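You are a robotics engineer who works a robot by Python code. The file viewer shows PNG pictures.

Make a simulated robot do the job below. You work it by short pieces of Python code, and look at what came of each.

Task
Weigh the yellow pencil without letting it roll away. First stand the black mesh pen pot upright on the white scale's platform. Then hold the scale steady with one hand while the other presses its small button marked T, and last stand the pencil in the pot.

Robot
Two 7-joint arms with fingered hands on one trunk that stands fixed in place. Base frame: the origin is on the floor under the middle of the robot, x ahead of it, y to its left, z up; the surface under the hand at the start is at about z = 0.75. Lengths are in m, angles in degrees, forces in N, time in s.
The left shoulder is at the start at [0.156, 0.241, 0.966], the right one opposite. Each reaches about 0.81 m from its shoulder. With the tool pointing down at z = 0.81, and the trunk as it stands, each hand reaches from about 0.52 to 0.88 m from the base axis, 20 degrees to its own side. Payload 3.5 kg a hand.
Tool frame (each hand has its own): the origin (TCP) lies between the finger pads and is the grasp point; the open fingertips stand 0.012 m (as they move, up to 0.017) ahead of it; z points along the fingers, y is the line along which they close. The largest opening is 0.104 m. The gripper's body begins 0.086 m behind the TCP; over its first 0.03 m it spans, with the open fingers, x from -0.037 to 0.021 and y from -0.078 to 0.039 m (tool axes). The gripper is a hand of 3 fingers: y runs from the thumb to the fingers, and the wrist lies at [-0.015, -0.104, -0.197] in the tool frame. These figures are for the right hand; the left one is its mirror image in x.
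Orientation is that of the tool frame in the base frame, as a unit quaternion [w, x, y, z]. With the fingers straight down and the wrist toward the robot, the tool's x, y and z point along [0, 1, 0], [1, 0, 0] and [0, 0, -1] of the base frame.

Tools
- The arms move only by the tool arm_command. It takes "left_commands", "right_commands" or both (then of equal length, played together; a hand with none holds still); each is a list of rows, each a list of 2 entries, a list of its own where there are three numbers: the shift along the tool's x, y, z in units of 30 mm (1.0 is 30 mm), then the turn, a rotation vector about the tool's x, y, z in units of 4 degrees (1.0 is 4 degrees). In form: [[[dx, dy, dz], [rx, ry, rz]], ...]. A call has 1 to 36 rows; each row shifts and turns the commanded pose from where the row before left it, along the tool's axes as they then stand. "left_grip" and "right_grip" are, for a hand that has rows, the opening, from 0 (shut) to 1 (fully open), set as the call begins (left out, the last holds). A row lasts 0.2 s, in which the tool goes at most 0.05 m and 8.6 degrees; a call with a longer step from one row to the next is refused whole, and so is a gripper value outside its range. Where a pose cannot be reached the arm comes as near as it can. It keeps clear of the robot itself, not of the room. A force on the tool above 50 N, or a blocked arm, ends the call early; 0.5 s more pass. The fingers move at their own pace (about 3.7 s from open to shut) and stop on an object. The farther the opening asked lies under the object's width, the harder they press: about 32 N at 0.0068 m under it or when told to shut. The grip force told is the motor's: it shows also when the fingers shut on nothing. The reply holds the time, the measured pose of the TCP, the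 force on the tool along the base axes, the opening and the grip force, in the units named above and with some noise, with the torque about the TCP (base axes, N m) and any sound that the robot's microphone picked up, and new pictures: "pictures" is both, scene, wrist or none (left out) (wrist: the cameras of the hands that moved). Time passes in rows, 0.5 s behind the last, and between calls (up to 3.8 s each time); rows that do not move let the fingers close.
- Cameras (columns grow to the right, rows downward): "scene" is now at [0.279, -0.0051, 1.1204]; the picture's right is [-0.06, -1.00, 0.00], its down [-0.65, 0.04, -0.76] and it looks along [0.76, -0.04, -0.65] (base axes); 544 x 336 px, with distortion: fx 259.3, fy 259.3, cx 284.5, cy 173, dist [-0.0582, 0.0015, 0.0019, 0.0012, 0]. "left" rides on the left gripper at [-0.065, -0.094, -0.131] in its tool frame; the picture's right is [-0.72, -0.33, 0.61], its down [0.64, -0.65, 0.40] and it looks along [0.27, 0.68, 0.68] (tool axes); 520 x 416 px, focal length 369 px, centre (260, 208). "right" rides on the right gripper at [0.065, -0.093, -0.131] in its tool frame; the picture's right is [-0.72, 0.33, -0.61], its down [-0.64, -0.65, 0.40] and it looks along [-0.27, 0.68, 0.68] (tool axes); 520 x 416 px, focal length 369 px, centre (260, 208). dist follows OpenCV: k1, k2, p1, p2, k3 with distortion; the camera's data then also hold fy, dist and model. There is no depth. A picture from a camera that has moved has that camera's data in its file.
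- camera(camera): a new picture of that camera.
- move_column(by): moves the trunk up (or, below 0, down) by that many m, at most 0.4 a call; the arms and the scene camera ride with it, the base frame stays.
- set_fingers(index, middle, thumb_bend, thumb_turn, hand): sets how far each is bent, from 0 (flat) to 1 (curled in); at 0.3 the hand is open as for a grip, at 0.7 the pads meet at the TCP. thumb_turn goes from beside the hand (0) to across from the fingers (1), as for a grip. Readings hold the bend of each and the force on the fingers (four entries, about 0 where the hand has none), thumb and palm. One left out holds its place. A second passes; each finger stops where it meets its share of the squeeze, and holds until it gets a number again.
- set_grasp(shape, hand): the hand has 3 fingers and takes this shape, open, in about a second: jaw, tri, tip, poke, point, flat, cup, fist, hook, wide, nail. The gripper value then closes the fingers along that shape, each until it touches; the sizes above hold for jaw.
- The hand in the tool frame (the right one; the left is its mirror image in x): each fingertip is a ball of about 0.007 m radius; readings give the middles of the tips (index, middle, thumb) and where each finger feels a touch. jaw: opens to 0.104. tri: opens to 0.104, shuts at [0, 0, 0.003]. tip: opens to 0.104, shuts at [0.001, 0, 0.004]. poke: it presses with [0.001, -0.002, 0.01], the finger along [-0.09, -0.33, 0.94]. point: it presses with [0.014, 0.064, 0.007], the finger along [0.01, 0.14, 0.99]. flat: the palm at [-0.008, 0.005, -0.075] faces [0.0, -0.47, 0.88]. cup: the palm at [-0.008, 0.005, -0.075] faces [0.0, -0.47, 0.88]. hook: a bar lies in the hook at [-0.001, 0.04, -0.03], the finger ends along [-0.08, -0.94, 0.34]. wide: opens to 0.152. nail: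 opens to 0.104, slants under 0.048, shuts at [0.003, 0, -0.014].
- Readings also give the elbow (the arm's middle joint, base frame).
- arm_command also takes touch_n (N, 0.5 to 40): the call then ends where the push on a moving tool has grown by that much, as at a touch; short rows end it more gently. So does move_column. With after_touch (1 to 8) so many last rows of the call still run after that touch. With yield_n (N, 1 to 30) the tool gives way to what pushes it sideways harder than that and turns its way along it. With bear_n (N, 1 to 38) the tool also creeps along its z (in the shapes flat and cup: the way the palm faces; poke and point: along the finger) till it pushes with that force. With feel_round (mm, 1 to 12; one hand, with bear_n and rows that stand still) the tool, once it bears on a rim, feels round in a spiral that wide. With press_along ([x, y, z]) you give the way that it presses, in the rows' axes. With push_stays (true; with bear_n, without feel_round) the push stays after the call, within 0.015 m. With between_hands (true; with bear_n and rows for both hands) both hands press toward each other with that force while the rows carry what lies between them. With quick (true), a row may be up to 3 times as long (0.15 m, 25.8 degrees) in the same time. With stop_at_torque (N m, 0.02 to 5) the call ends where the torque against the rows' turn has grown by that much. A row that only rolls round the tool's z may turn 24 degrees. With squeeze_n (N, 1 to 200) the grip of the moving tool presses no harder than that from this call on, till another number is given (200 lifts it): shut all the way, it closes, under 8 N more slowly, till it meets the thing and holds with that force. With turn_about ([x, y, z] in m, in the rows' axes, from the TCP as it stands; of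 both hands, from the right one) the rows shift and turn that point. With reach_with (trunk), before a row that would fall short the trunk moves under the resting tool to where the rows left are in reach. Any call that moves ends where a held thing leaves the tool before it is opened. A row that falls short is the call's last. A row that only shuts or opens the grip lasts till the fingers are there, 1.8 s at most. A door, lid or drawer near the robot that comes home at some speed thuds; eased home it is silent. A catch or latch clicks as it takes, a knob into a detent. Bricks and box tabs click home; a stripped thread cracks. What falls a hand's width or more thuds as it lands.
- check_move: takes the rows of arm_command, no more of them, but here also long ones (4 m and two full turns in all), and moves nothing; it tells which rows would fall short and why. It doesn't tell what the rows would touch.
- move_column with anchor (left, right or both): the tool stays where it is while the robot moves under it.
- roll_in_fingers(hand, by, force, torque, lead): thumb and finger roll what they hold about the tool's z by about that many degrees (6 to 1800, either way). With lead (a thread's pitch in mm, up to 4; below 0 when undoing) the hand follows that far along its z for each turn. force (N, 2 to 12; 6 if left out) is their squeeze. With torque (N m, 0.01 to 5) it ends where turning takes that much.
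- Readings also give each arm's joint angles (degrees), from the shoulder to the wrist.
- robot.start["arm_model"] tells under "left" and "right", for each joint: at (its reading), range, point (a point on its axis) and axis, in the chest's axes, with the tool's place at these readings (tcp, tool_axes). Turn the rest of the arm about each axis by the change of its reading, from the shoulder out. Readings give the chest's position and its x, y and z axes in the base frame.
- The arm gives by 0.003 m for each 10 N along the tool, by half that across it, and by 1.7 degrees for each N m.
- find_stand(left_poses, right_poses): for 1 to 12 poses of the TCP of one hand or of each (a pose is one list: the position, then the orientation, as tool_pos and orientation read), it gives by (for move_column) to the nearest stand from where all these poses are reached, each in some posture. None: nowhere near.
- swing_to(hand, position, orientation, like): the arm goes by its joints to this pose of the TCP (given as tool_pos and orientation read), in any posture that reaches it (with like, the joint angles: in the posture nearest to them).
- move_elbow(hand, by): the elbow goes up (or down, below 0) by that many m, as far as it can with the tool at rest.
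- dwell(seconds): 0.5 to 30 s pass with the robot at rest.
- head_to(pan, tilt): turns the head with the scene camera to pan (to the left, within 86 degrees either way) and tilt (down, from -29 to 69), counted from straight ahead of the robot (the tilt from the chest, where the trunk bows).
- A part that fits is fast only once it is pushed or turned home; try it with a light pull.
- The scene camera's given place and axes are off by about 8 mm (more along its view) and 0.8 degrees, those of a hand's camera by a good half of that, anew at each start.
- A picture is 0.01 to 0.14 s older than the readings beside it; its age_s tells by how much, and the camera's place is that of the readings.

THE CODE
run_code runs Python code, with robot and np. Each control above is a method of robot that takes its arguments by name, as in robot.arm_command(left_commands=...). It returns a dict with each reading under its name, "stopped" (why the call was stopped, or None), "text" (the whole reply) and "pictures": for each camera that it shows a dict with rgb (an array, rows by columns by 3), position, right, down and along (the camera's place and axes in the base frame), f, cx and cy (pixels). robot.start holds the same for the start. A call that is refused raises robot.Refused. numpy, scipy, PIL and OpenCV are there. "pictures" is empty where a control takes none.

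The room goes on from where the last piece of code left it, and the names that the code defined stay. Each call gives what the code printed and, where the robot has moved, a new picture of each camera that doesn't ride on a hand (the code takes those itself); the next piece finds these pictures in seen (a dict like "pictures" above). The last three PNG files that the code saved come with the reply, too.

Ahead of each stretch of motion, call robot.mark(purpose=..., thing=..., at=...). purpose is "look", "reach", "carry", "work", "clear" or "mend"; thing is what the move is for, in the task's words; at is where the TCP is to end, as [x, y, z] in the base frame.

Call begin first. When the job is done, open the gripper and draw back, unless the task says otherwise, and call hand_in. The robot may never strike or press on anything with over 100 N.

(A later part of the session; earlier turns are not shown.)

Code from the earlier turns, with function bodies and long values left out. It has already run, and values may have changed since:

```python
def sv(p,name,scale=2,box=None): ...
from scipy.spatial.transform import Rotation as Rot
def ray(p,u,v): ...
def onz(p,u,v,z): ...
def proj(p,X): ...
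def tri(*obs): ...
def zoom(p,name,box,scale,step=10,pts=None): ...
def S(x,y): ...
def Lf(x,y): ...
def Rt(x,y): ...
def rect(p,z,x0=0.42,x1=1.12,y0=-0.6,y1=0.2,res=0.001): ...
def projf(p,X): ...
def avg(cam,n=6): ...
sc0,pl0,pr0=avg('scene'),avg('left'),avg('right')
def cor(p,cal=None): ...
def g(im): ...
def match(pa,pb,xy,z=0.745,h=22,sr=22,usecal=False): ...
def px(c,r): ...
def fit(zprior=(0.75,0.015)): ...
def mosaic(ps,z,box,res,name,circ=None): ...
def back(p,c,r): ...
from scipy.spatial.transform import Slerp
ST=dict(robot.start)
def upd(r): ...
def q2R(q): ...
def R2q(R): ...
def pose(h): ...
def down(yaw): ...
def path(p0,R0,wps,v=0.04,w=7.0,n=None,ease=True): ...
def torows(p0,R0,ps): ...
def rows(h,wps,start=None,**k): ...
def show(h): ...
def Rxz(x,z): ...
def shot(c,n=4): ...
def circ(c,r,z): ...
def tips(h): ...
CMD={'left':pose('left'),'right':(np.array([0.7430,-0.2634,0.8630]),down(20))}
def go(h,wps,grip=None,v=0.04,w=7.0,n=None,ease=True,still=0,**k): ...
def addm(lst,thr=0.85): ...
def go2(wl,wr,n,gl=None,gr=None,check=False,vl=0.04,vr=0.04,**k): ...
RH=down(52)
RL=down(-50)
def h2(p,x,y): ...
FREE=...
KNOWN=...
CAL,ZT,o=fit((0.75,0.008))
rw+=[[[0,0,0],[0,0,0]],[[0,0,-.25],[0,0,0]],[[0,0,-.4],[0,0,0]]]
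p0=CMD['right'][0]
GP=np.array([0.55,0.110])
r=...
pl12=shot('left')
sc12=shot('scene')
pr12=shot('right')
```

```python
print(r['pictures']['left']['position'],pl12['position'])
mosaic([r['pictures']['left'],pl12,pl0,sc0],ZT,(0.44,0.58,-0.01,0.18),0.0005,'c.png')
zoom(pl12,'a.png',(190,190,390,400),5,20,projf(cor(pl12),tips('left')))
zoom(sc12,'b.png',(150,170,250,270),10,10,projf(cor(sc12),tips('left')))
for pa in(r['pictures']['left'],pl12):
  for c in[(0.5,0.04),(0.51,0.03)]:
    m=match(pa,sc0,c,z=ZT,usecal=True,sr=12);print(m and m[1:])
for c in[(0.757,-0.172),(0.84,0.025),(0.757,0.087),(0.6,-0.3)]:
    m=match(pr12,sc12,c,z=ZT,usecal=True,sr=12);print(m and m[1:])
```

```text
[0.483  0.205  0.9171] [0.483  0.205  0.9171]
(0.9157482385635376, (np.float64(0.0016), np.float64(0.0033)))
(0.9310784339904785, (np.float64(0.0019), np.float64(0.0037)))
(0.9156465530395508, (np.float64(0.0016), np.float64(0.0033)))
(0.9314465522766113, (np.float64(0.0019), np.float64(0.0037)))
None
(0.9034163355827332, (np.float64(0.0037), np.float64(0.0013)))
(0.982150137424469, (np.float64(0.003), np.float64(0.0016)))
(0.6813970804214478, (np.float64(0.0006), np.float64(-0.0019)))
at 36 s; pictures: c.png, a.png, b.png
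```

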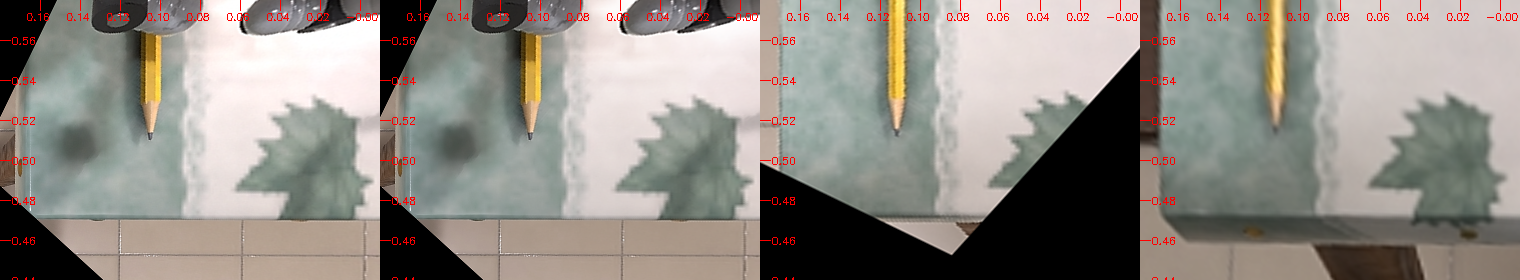

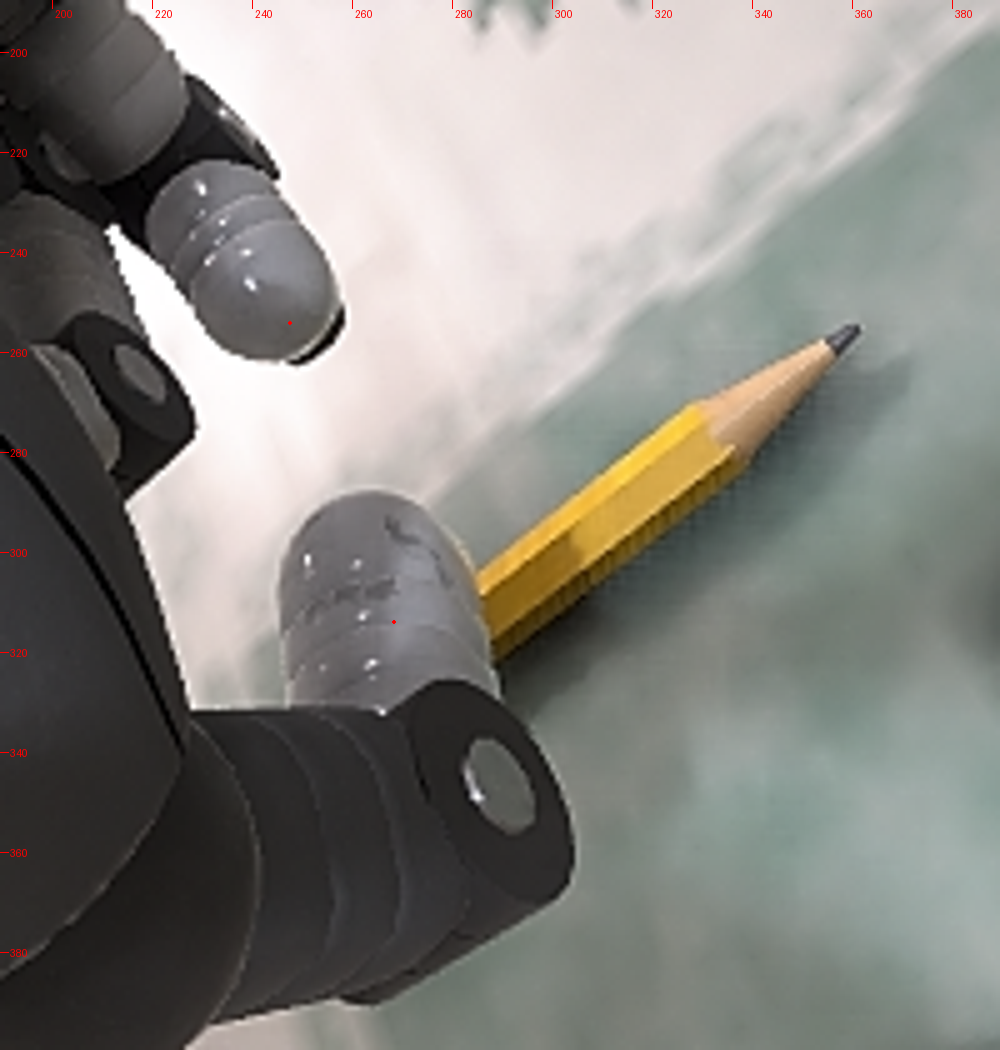

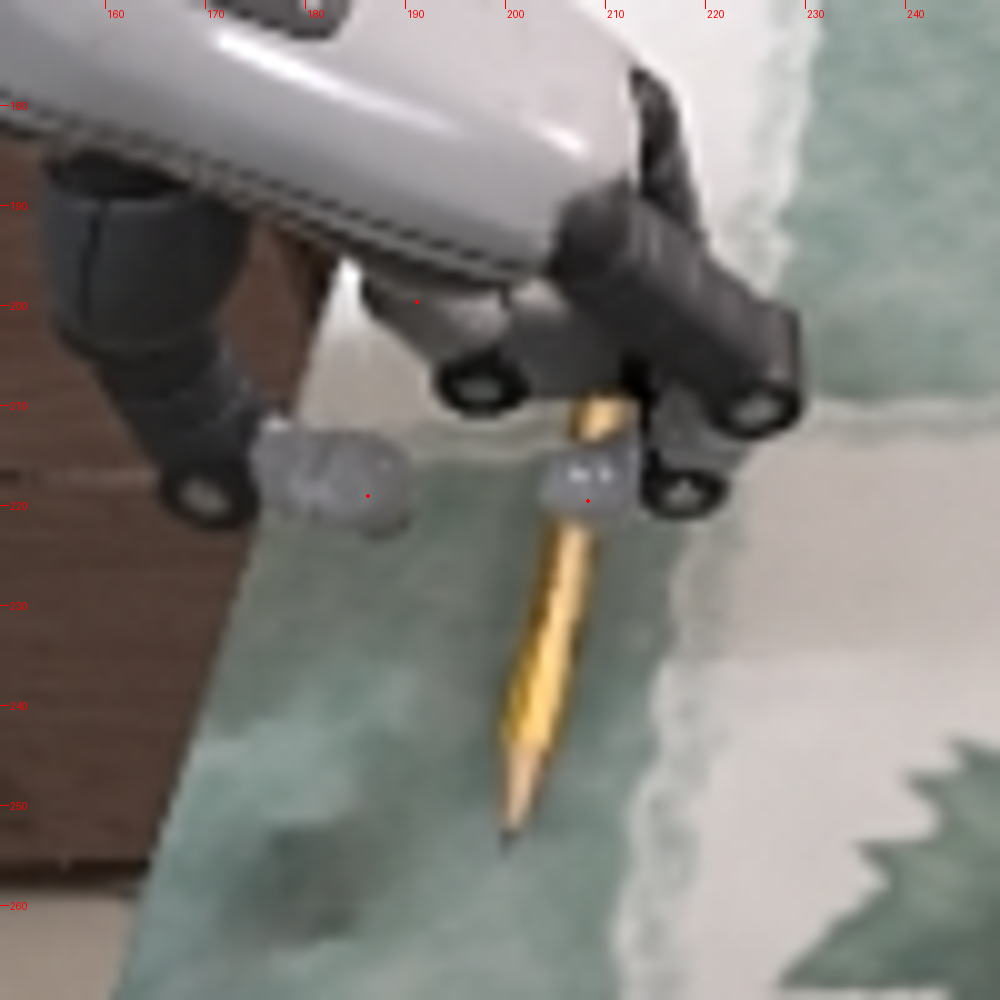

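```python
T3=tips('left')
KNOWN+=[((pl12,243,247,1.5),T3[0]),((pl12,264,306,1.5),T3[2]),((sc12,208,218.5,1.0),T3[0]),((sc12,186,218,1.0),T3[2])]
addm(((pl12,sc0,[(0.5,0.04),(0.51,0.03)]),(pr12,sc12,[(0.84,0.025),(0.757,0.087)])))
FREE.append([(pl12,361.5,254.5),(sc12,199.9,254.3),(pl0,455,373)])
CAL,ZT,o=fit((0.75,0.008));print(tri(*[(cor(p),u,v) for p,u,v in FREE[-1]]),onz(cor(pl12),361.5,254.5,ZT+.004),onz(cor(pl12),288,311,ZT+.004))
RG=down(-90)
r=go('left',[([0.5525,0.1102,0.752],RG)],n=4,pictures='wrist');show('left')
sv(r['pictures']['left'],'a.png')
r=go('left',[([0.5525,0.1102,0.741],RG)],n=6,ease=False,touch_n=2.5,pictures='both');show('left')
sv(r['pictures']['left'],'b.png');zoom(r['pictures']['scene'],'c.png',(150,170,250,270),8,10)
```

```text
left scene (0.5, 0.04) (0.9156465530395508, (np.float64(0.0016), np.float64(0.0033)))
left scene (0.51, 0.03) (0.9314465522766113, (np.float64(0.0019), np.float64(0.0037)))
right scene (0.84, 0.025) (0.9034163355827332, (np.float64(0.0037), np.float64(0.0013)))
right scene (0.757, 0.087) (0.982150137424469, (np.float64(0.003), np.float64(0.0016)))
z 0.7494610507506702 0.0008172420174435952 cost 26.78580051781076 141
{'scene': (array([4.5, 2.2, 0.5]), array([-0.15,  0.31,  0.09])), 'left': (array([ 0.7, -1.9, -1.6]), array([ 0.19, -0.18,  0.79])), 'right': (array([ -2.7,  -0.3, -11.8]), array([-0.08,  0.3 ,  0.31]))}
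(array([0.5099, 0.1104, 0.7538]), [0.0001, 0.0004, 0.0004]) [0.50982106 0.11020363 0.75346105] [0.55983106 0.10943397 0.75346105]
left tool_pos [0.5512, 0.1099, 0.7539]
left orientation [0.0, 1.0, 0.0, 0.001]
left ft_force [0.1, 0.5, -0.7]
left ft_torque [0.0, 0.02, 0.01]
left gripper_width 0.0196
left gripper_force 0.0
left finger forces [0.0, 0.1, 0.0, 0.0, 0.0, 0.0]
left fingertips [[-0.0027, 0.0171, -0.0122], [0.0089, -0.0043, -0.047], [-0.0024, -0.0172, -0.0153]]
left joint angles [96.0, 42.8, -70.9, 101.6, 100.8, -69.2, -36.3]
left elbow [0.385, 0.4278, 0.9082]
stopped None t 37.1 chest [0.1378, 0.0003, 0.9743]
left tool_pos [0.5517, 0.1095, 0.7439]
left orientation [0.0, 1.0, 0.0, 0.0]
left ft_force [-0.1, -1.1, 1.3]
left ft_torque [0.01, 0.01, -0.01]
left gripper_width 0.0198
left gripper_force 0.1
left finger forces [1.1, 0.0, 0.0, 0.0, 0.0, 0.1]
left fingertips [[-0.0023, 0.0169, -0.0132], [0.0089, -0.0043, -0.047], [-0.0024, -0.0172, -0.0153]]
left joint angles [94.9, 42.8, -71.1, 101.4, 100.1, -68.5, -36.9]
left elbow [0.3892, 0.4282, 0.9043]
stopped stopped in row 6 (left hand): the force on the tool changed by as much as was asked; the commanded pose now lies on the row's line, as far along as the tool got t 39.2 chest [0.1377, 0.0003, 0.9743]
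at 39 s; pictures: scene, a.png, b.png, c.png
```

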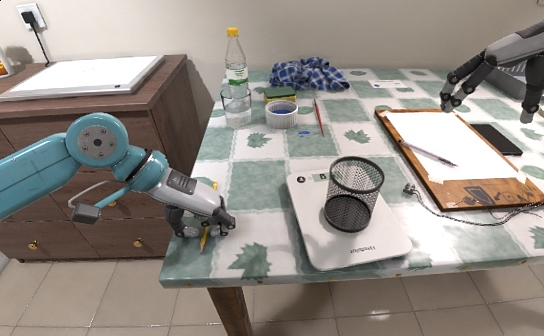

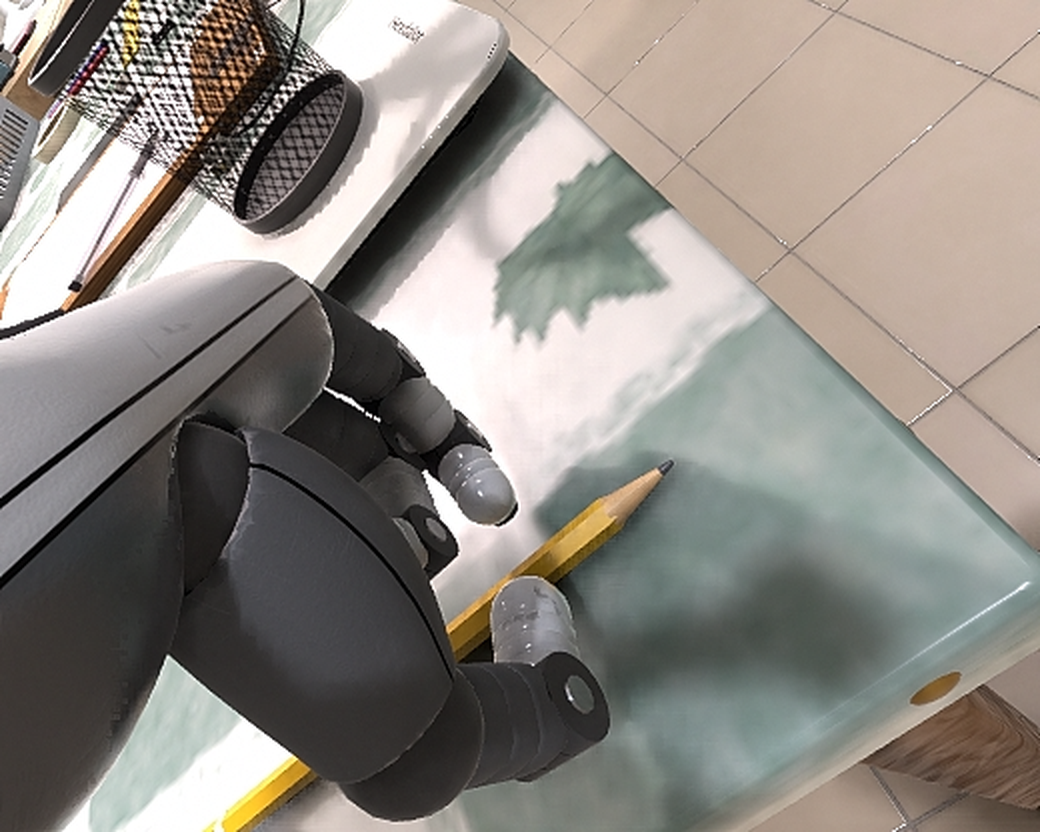

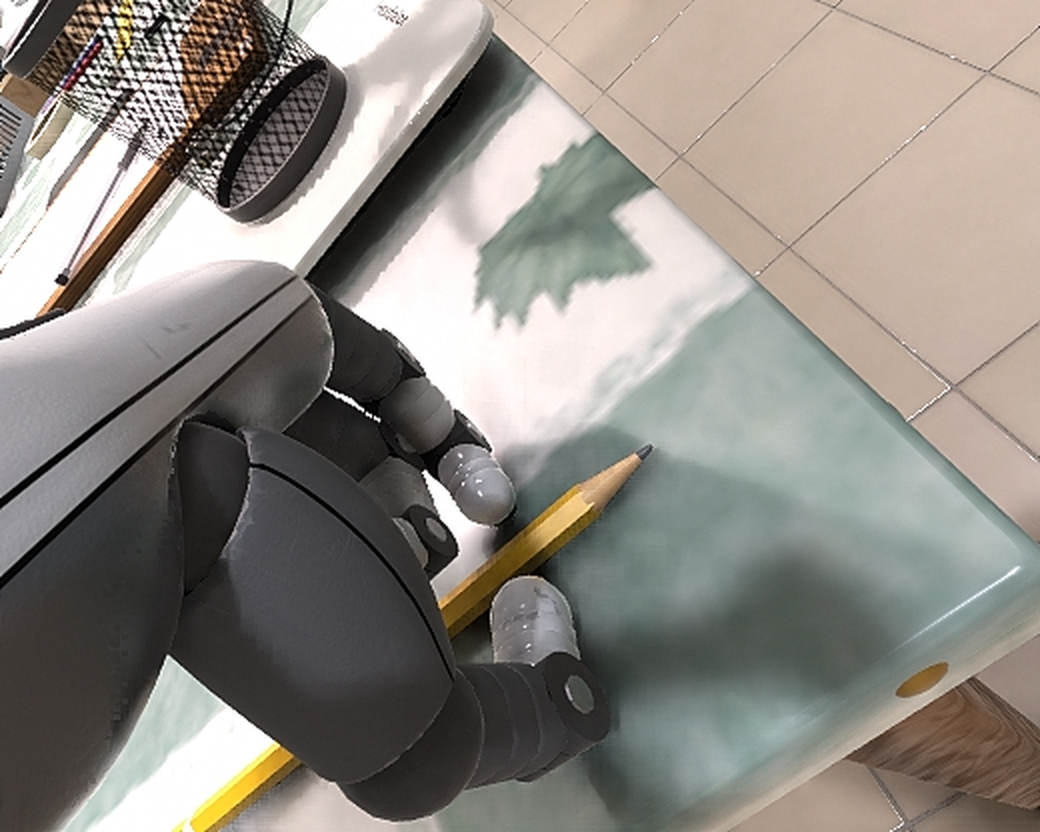

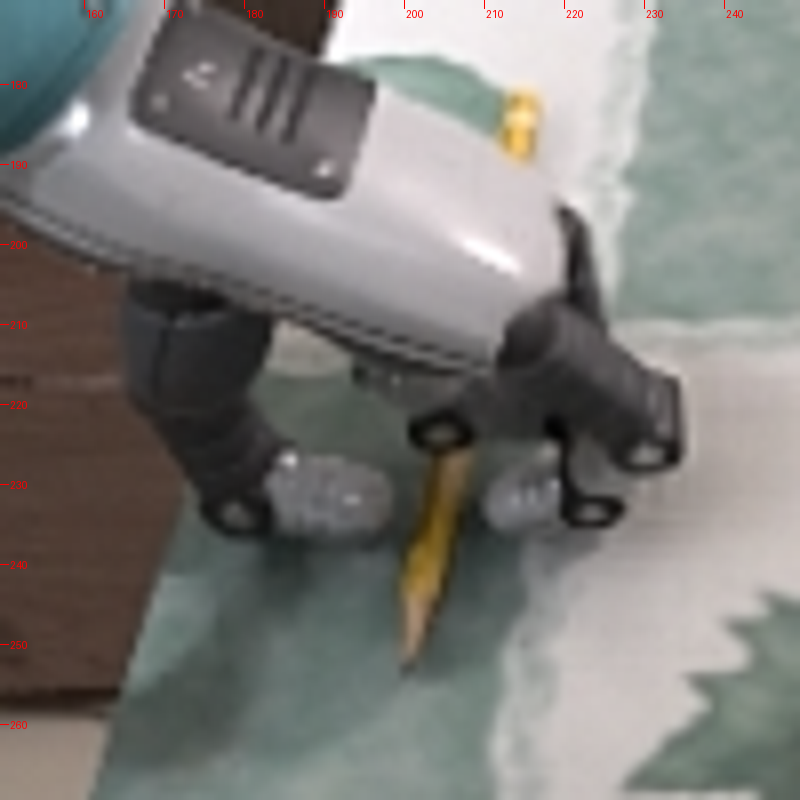

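```python
r=go('left',[],still=2,bear_n=3);show('left')
r=go('left',[],still=6,grip=0.0,squeeze_n=5,bear_n=3,pictures='both');show('left');print(ST.get('left_touch'))
sv(r['pictures']['left'],'b.png');zoom(r['pictures']['scene'],'c.png',(150,170,250,270),8,10)
```

```text
left tool_pos [0.5517, 0.1094, 0.7437]
left orientation [0.0, 1.0, 0.0, 0.001]
left ft_force [-0.5, -0.6, 1.3]
left ft_torque [-0.01, -0.02, 0.01]
left gripper_width 0.0198
left gripper_force 0.2
left finger forces [1.8, 0.0, 0.0, 0.0, 0.0, 0.0]
left fingertips [[-0.0023, 0.0169, -0.0132], [0.0089, -0.0043, -0.047], [-0.0024, -0.0172, -0.0153]]
left joint angles [94.9, 42.8, -71.1, 101.4, 100.1, -68.5, -36.9]
left elbow [0.3892, 0.4282, 0.9043]
stopped None t 39.7 chest [0.1376, 0.0003, 0.9744]
left tool_pos [0.5515, 0.1091, 0.7422]
left orientation [0.0, 1.0, 0.0, 0.0]
left ft_force [0.1, -1.1, 2.7]
left ft_torque [0.0, 0.01, 0.01]
left gripper_width 0.0048
left gripper_force 4.3
left finger forces [4.7, 0.0, 0.0, 0.0, 2.7, 0.0]
left fingertips [[-0.0046, 0.0068, -0.0149], [0.0096, -0.0037, -0.0559], [-0.0027, -0.0114, -0.0157]]
left joint angles [94.7, 42.9, -71.1, 101.4, 100.0, -68.4, -37.0]
left elbow [0.3859, 0.4286, 0.9002]
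stopped None t 42.7 chest [0.1376, 0.0002, 0.9743]
[[-0.0062, 0.0048, -0.01], None, [-0.0029, -0.0054, -0.0135]]
at 43 s; pictures: scene, b.png, c.png
```

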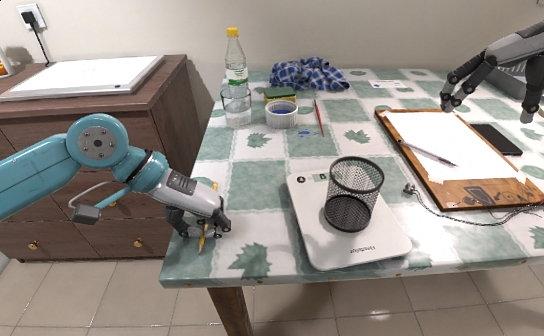

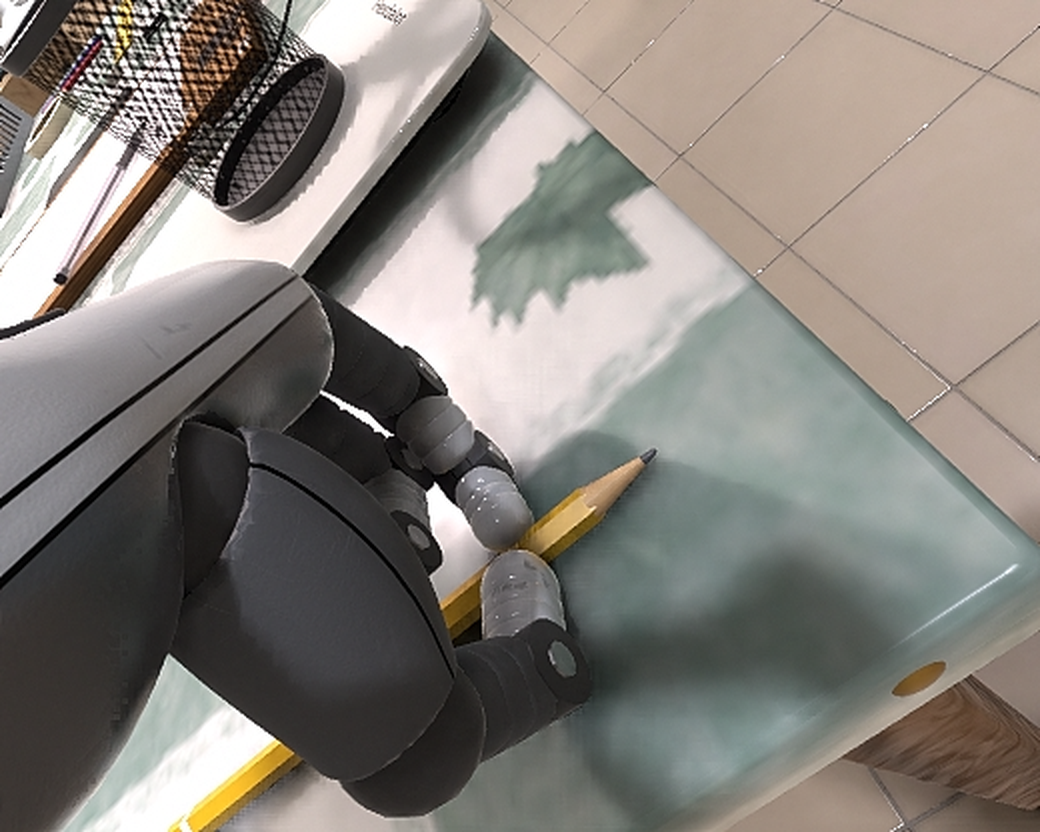

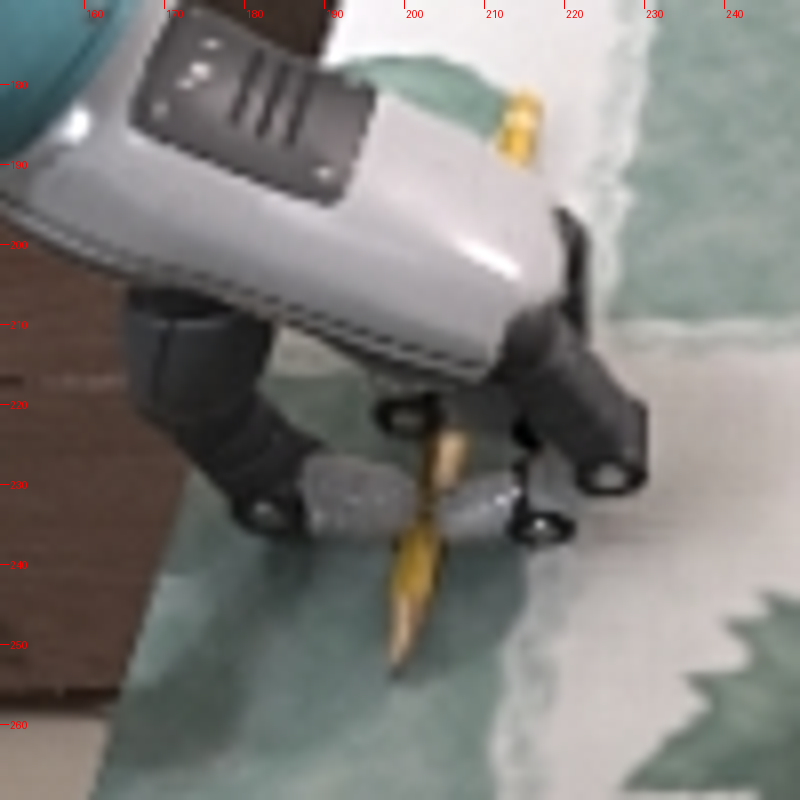

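```python
robot.mark(purpose='carry',thing='yellow pencil',at=[0.566,-0.145,0.90])
p0=CMD['left'][0]
r=go('left',[(p0+[0,0,0.056],None)],n=7,ease=False,pictures='both');show('left');print(ST.get('left_touch'))
pl13=shot('left');sc13=shot('scene');pr13=shot('right')
sv(pl13,'a.png');zoom(sc13,'b.png',(150,140,250,270),7,10)
mosaic([sc13,pr13],.8625,(0.50,0.63,-0.20,-0.07),0.0003,'c.png',[(0.566,-0.134,.04)])
```

```text
left tool_pos [0.5507, 0.1094, 0.7977]
left orientation [0.0, 1.0, 0.0, 0.0]
left ft_force [0.7, 0.7, -0.4]
left ft_torque [-0.02, 0.0, 0.0]
left gripper_width 0.0028
left gripper_force 4.6
left finger forces [3.5, 0.0, 0.0, 0.0, 3.3, 0.1]
left fingertips [[-0.0045, 0.007, -0.0146], [0.0098, -0.0023, -0.0564], [-0.003, -0.0105, -0.0154]]
left joint angles [99.9, 42.0, -67.8, 101.4, 103.5, -74.0, -33.5]
left elbow [0.3968, 0.4227, 0.9228]
stopped None t 44.6 chest [0.1378, 0.0003, 0.9743]
[[-0.0012, 0.0009, -0.0096], None, [-0.0008, -0.0051, -0.0111]]
at 45 s; pictures: scene, a.png, b.png, c.png
```

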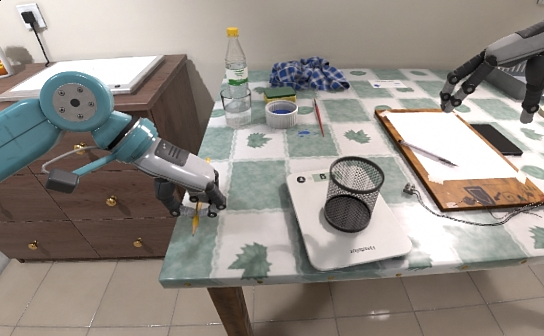

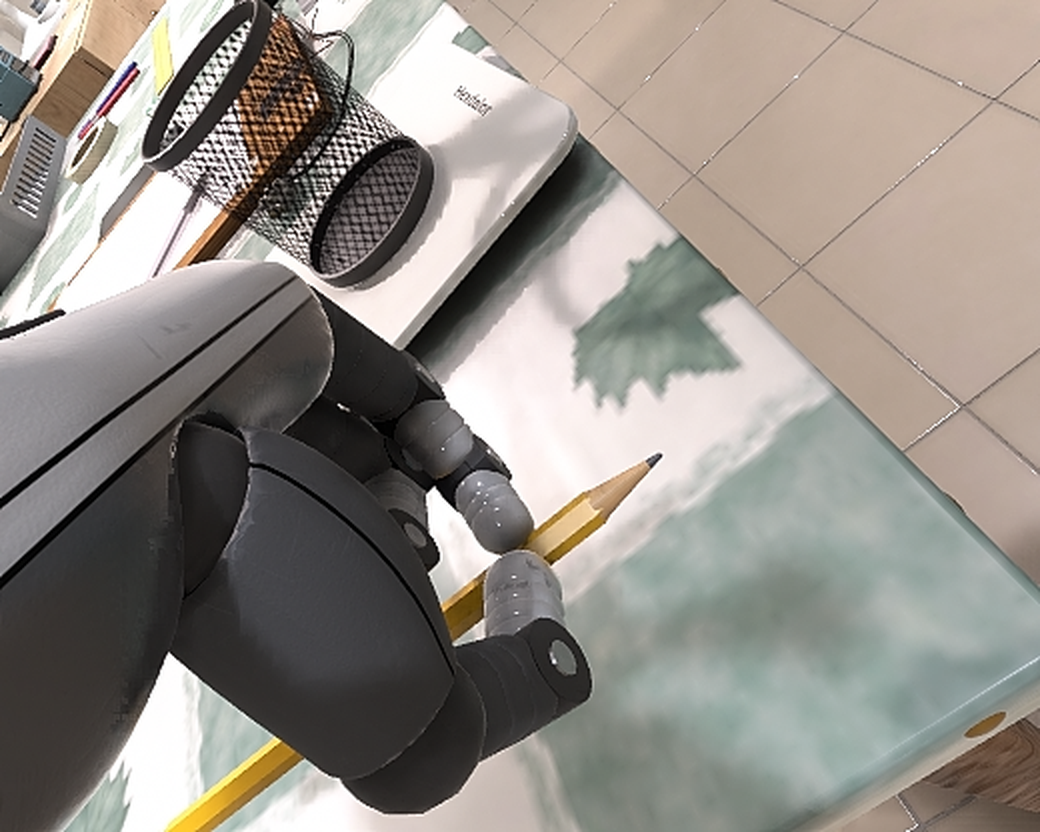

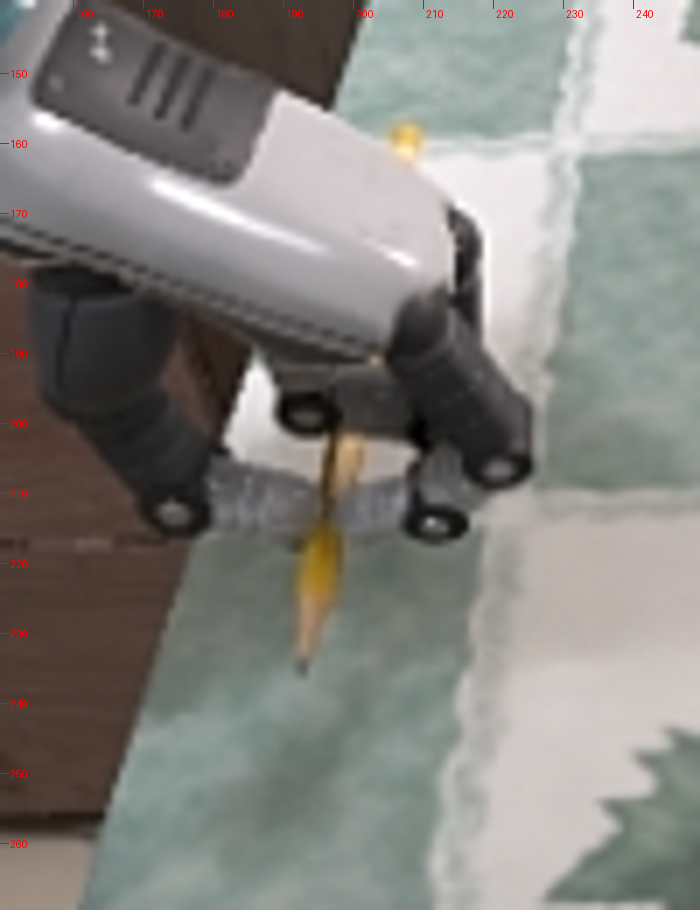

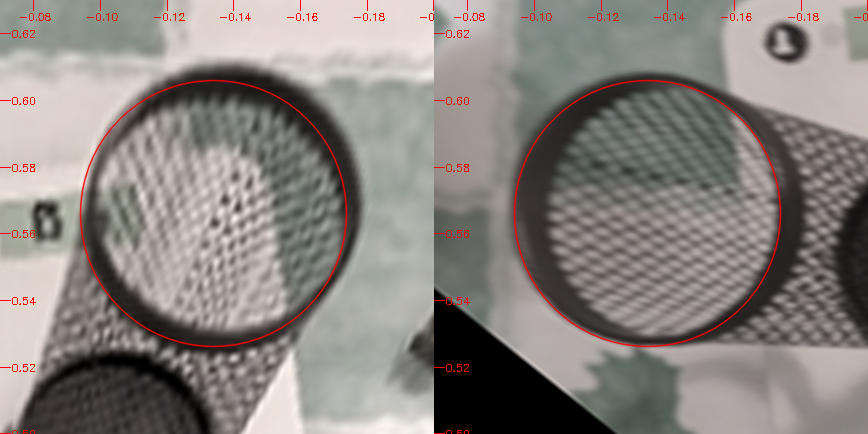

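```python
FT=np.array([0.131,0.0,-0.010]);PC=np.array([0.5675,-0.137])
a=np.radians(12);RP=Rxz([0,np.sin(a),-np.cos(a)],[0,-1,0])
HV=np.array([PC[0],PC[1],0.888])-RP.apply(FT);print(HV)
sl=Slerp([0,1],Rot.concatenate([CMD['left'][1],RP]))
wp=[([0.555,0.085,0.92],sl(0.42)),([0.562,-0.02,1.015],sl(0.8)),(HV,RP)]
ps=path(*CMD['left'],wp,v=0.035,w=6)
print(np.array([p+R.apply(FT) for p,R in ps]).round(3))
c=robot.check_move(left_commands=torows(*CMD['left'],ps+[(HV+RP.apply([.12,0,0]),RP)]));print(c['text'])
assert 'every row is in reach' in c['text']
assert all((lambda f:f[2]>0.878 or np.linalg.norm(f[:2]-PC)>0.07)(p+R.apply(FT)) for p,R in ps)
r=go('left',wp,v=0.035,w=6,pictures='both');show('left');print(ST.get('left_touch'))
pl14=shot('left');sc14=shot('scene');pr14=shot('right')
p,R=pose('left');PT=np.vstack([p+R.apply(FT),p+R.apply([-.042,-.002,-.01]),circ(PC,.039,.8625)])
zoom(pl14,'a.png',(0,0,520,416),2,50,projf(cor(pl14),PT));zoom(sc14,'b.png',(260,0,480,250),4,20,projf(cor(sc14),PT));zoom(pr14,'c.png',(0,0,300,240),3,20,projf(cor(pr14),PT))
```

```text
[ 0.5675     -0.17401791  1.01405822]
[[ 0.683  0.112  0.811]
 [ 0.683  0.118  0.817]
 [ 0.682  0.125  0.825]
 [ 0.68   0.131  0.832]
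 [ 0.678  0.136  0.838]
 [ 0.674  0.139  0.845]
 [ 0.67   0.141  0.85 ]
 [ 0.665  0.142  0.856]
 [ 0.659  0.142  0.861]
 [ 0.652  0.139  0.867]
 [ 0.645  0.132  0.876]
 [ 0.638  0.122  0.885]
 [ 0.63   0.108  0.893]
 [ 0.622  0.091  0.901]
 [ 0.613  0.071  0.905]
 [ 0.604  0.049  0.905]
 [ 0.596  0.024  0.901]
 [ 0.589 -0.008  0.897]
 [ 0.581 -0.047  0.894]
 [ 0.574 -0.09   0.891]
 [ 0.57  -0.121  0.889]
 [ 0.568 -0.137  0.888]]
every row is in reach
left fingertips at the last pose, as now bent (base frame): [[0.575, -0.136, 0.902], [0.565, -0.091, 0.899], [0.557, -0.135, 0.902]]
left tool_pos [0.5681, -0.1735, 1.0114]
left orientation [0.445, 0.548, 0.55, -0.446]
left ft_force [0.4, 0.6, 0.1]
left ft_torque [-0.02, -0.02, 0.0]
left gripper_width 0.0026
left gripper_force 5.0
left finger forces [3.9, 0.0, 0.0, 0.0, 3.9, 0.0]
left fingertips [[-0.0043, 0.006, -0.0137], [0.0098, -0.0023, -0.0564], [-0.003, -0.0105, -0.0154]]
left joint angles [104.2, 13.0, -67.7, 109.0, 31.9, -51.9, 134.9]
left elbow [0.4561, 0.2833, 0.935]
stopped None t 49.6 chest [0.136, 0.0001, 0.9742]
[[-0.0011, 0.0002, -0.0092], None, [-0.0018, -0.0048, -0.0106]]
at 50 s; pictures: scene, a.png, b.png, c.png
```

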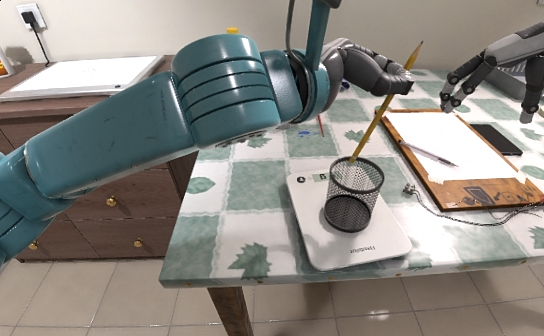

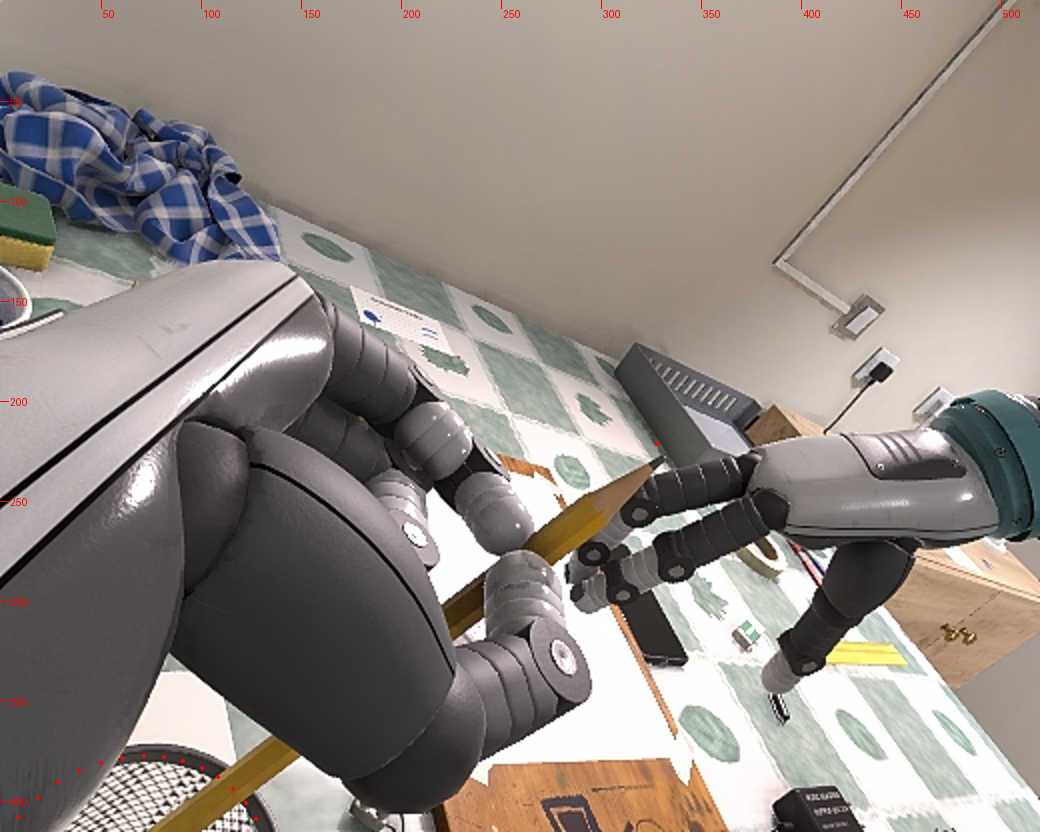

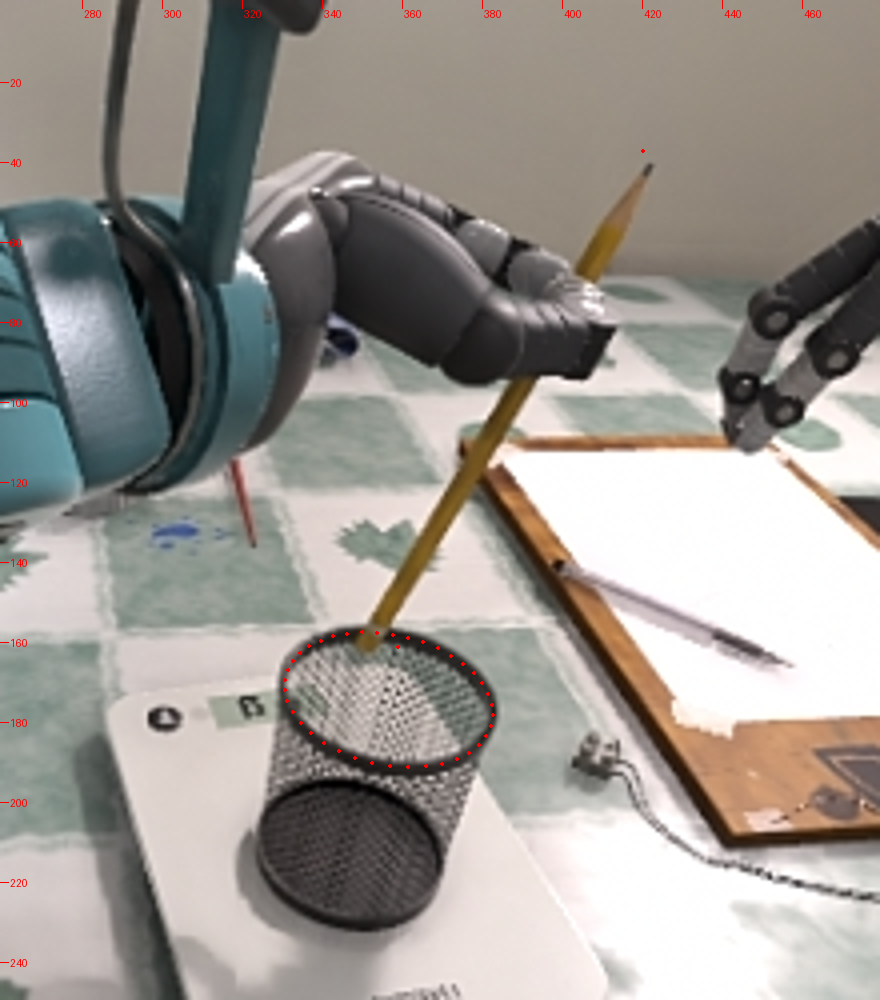

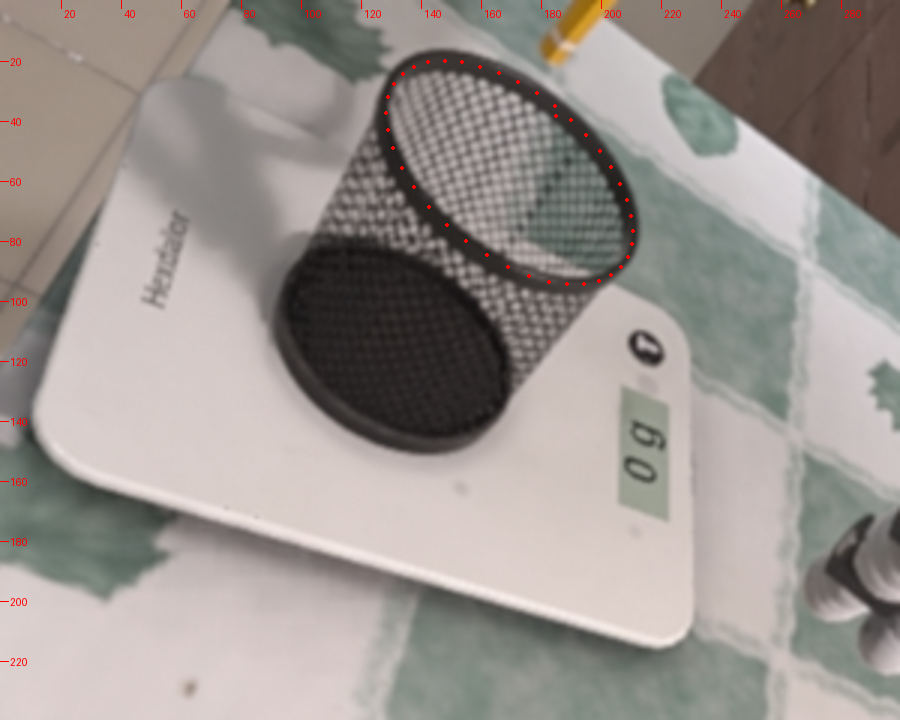

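```python
F,e=tri((cor(sc14),351.2,160.6),(cor(pr14),183.5,19.5));print(F,e)
p,R=pose('left');print(R.inv().apply(F-p))
assert np.linalg.norm(F[:2]-PC)<0.02
d=np.array([PC[0],PC[1]+0.022,0.783])-F
tgt=p+d;print(tgt)
robot.mark(purpose='carry',thing='yellow pencil',at=(tgt-[0,0,.01]).tolist())
r=go('left',[(tgt+[0,0,0.001],RP)],v=0.018,pictures='scene');show('left')
pr15=shot('right',2);zoom(pr15,'a.png',(0,0,300,240),3,20)
r=go('left',[(tgt-[0,0,0.013],RP)],n=7,ease=False,touch_n=1.2,pictures='both');show('left')
pl16=shot('left',2);sc16=shot('scene');pr16=shot('right')
zoom(sc16,'b.png',(260,80,440,260),5,20);zoom(pr16,'c.png',(0,0,300,240),3,20)
```

```text
[ 0.5616 -0.1228  0.8911] [0.0008, 0.0008]
[ 0.12818127 -0.00608723 -0.02484629]
[ 0.574  -0.1657  0.9033]
left tool_pos [0.5743, -0.166, 0.9032]
left orientation [0.445, 0.549, 0.55, -0.445]
left ft_force [-1.7, -0.3, 0.1]
left ft_torque [0.01, 0.0, 0.02]
left gripper_width 0.0026
left gripper_force 4.4
left finger forces [4.0, 0.0, 0.0, 0.0, 4.0, 0.1]
left fingertips [[-0.0043, 0.006, -0.0137], [0.0098, -0.0023, -0.0564], [-0.003, -0.0105, -0.0154]]
left joint angles [89.3, 16.3, -72.8, 110.4, 16.3, -44.1, 136.1]
left elbow [0.432, 0.2985, 0.8563]
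stopped None t 51.9 chest [0.1362, -0.0, 0.9737]
left tool_pos [0.5734, -0.1661, 0.8923]
left orientation [0.445, 0.549, 0.55, -0.445]
left ft_force [-0.5, -0.1, -0.1]
left ft_torque [0.01, -0.02, 0.02]
left gripper_width 0.0025
left gripper_force 4.9
left finger forces [3.8, 0.0, 0.1, 0.0, 3.9, 0.0]
left fingertips [[-0.0043, 0.006, -0.0137], [0.0098, -0.0023, -0.0564], [-0.003, -0.0105, -0.0154]]
left joint angles [88.3, 16.5, -73.7, 109.9, 14.6, -43.0, 137.0]
left elbow [0.4301, 0.3025, 0.8539]
stopped stopped in row 7 (left hand): the force on the tool changed by as much as was asked; the commanded pose now lies on the row's line, as far along as the tool got t 53.9 chest [0.1359, -0.0, 0.9743]
at 54 s; pictures: scene, a.png, b.png, c.png
```

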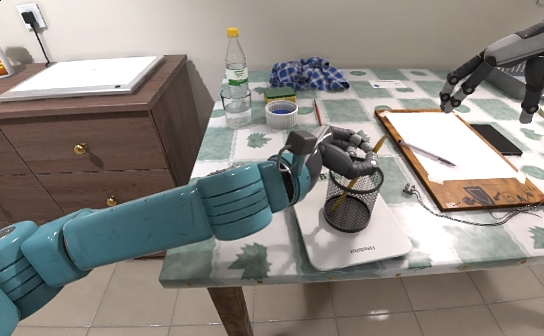

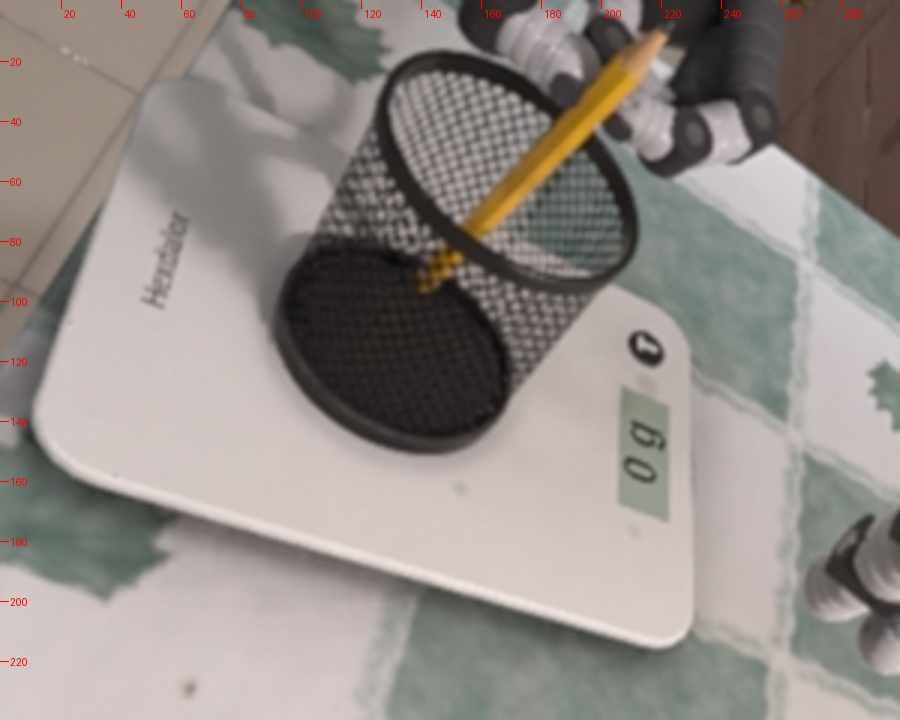

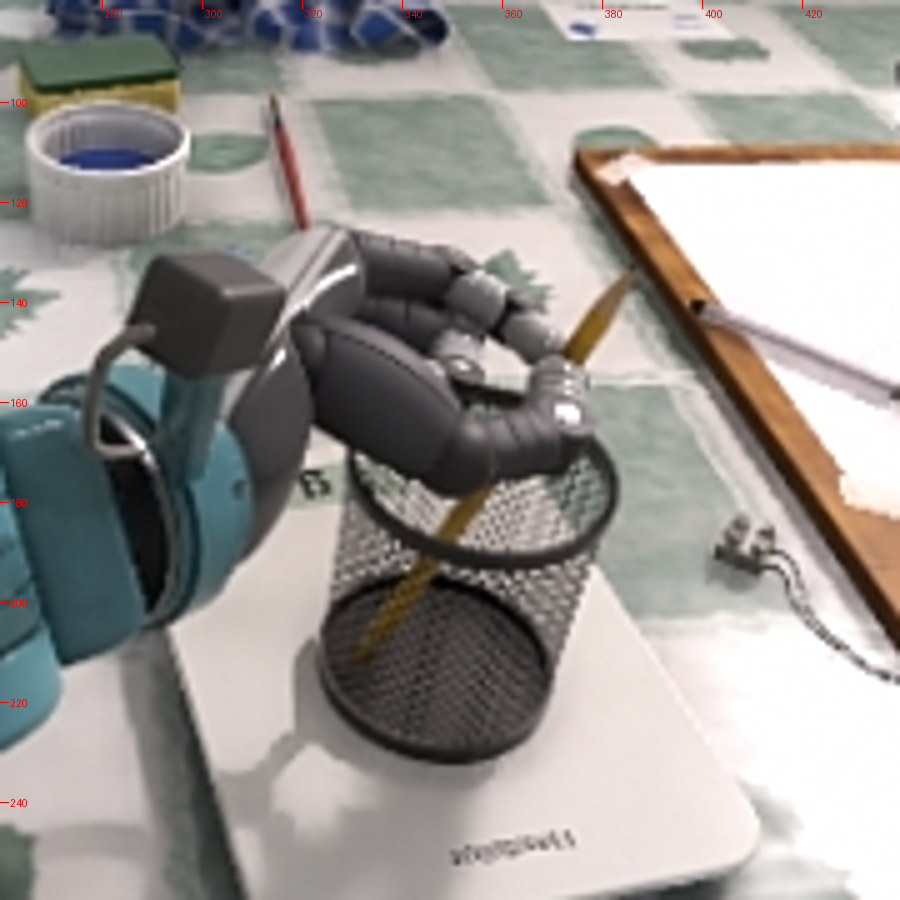

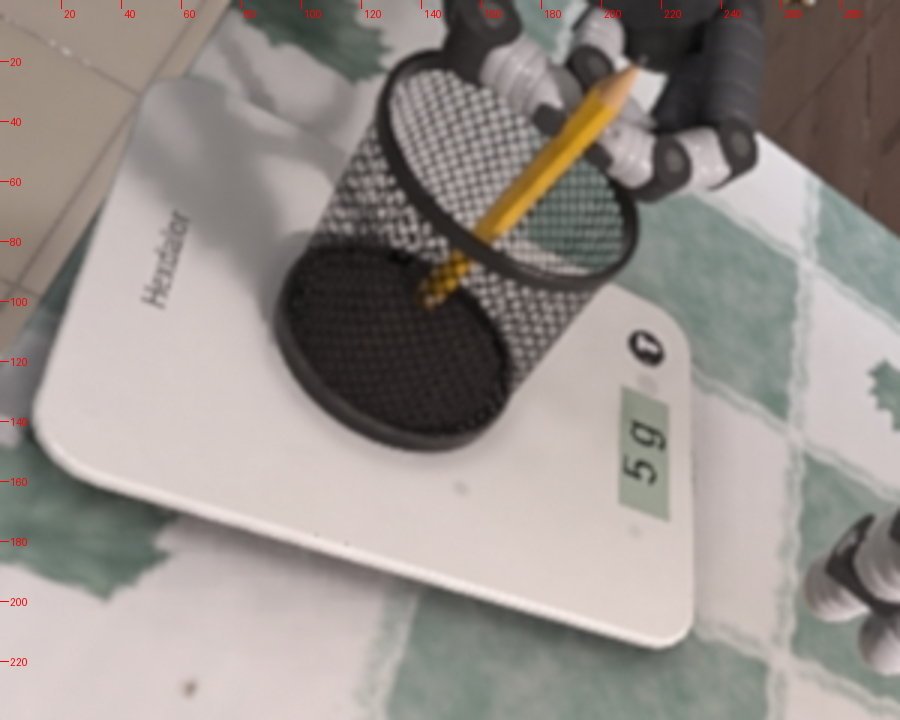

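```python
robot.mark(purpose='clear',thing='yellow pencil',at=[0.55,0.04,1.0])
r=go('left',[],grip=0.28,still=1,pictures='both');show('left')
sc17=shot('scene',2);pr17=shot('right',2)
zoom(sc17,'b.png',(260,80,440,260),5,20);zoom(pr17,'c.png',(0,0,300,240),3,20)
```

```text
left tool_pos [0.5733, -0.1662, 0.8925]
left orientation [0.445, 0.549, 0.55, -0.445]
left ft_force [-0.1, -0.4, 0.3]
left ft_torque [0.02, 0.01, 0.01]
left gripper_width 0.0289
left gripper_force 0.0
left finger forces [0.0, 0.1, 0.0, 0.0, 0.1, 0.0]
left fingertips [[-0.0026, 0.0219, -0.014], [0.0091, -0.003, -0.0477], [-0.0012, -0.0238, -0.015]]
left joint angles [88.3, 16.5, -73.7, 109.9, 14.6, -43.0, 137.0]
left elbow [0.4301, 0.3025, 0.8539]
stopped None t 55.3 chest [0.1359, -0.0, 0.9743]
at 55 s; pictures: scene, b.png, c.png
```

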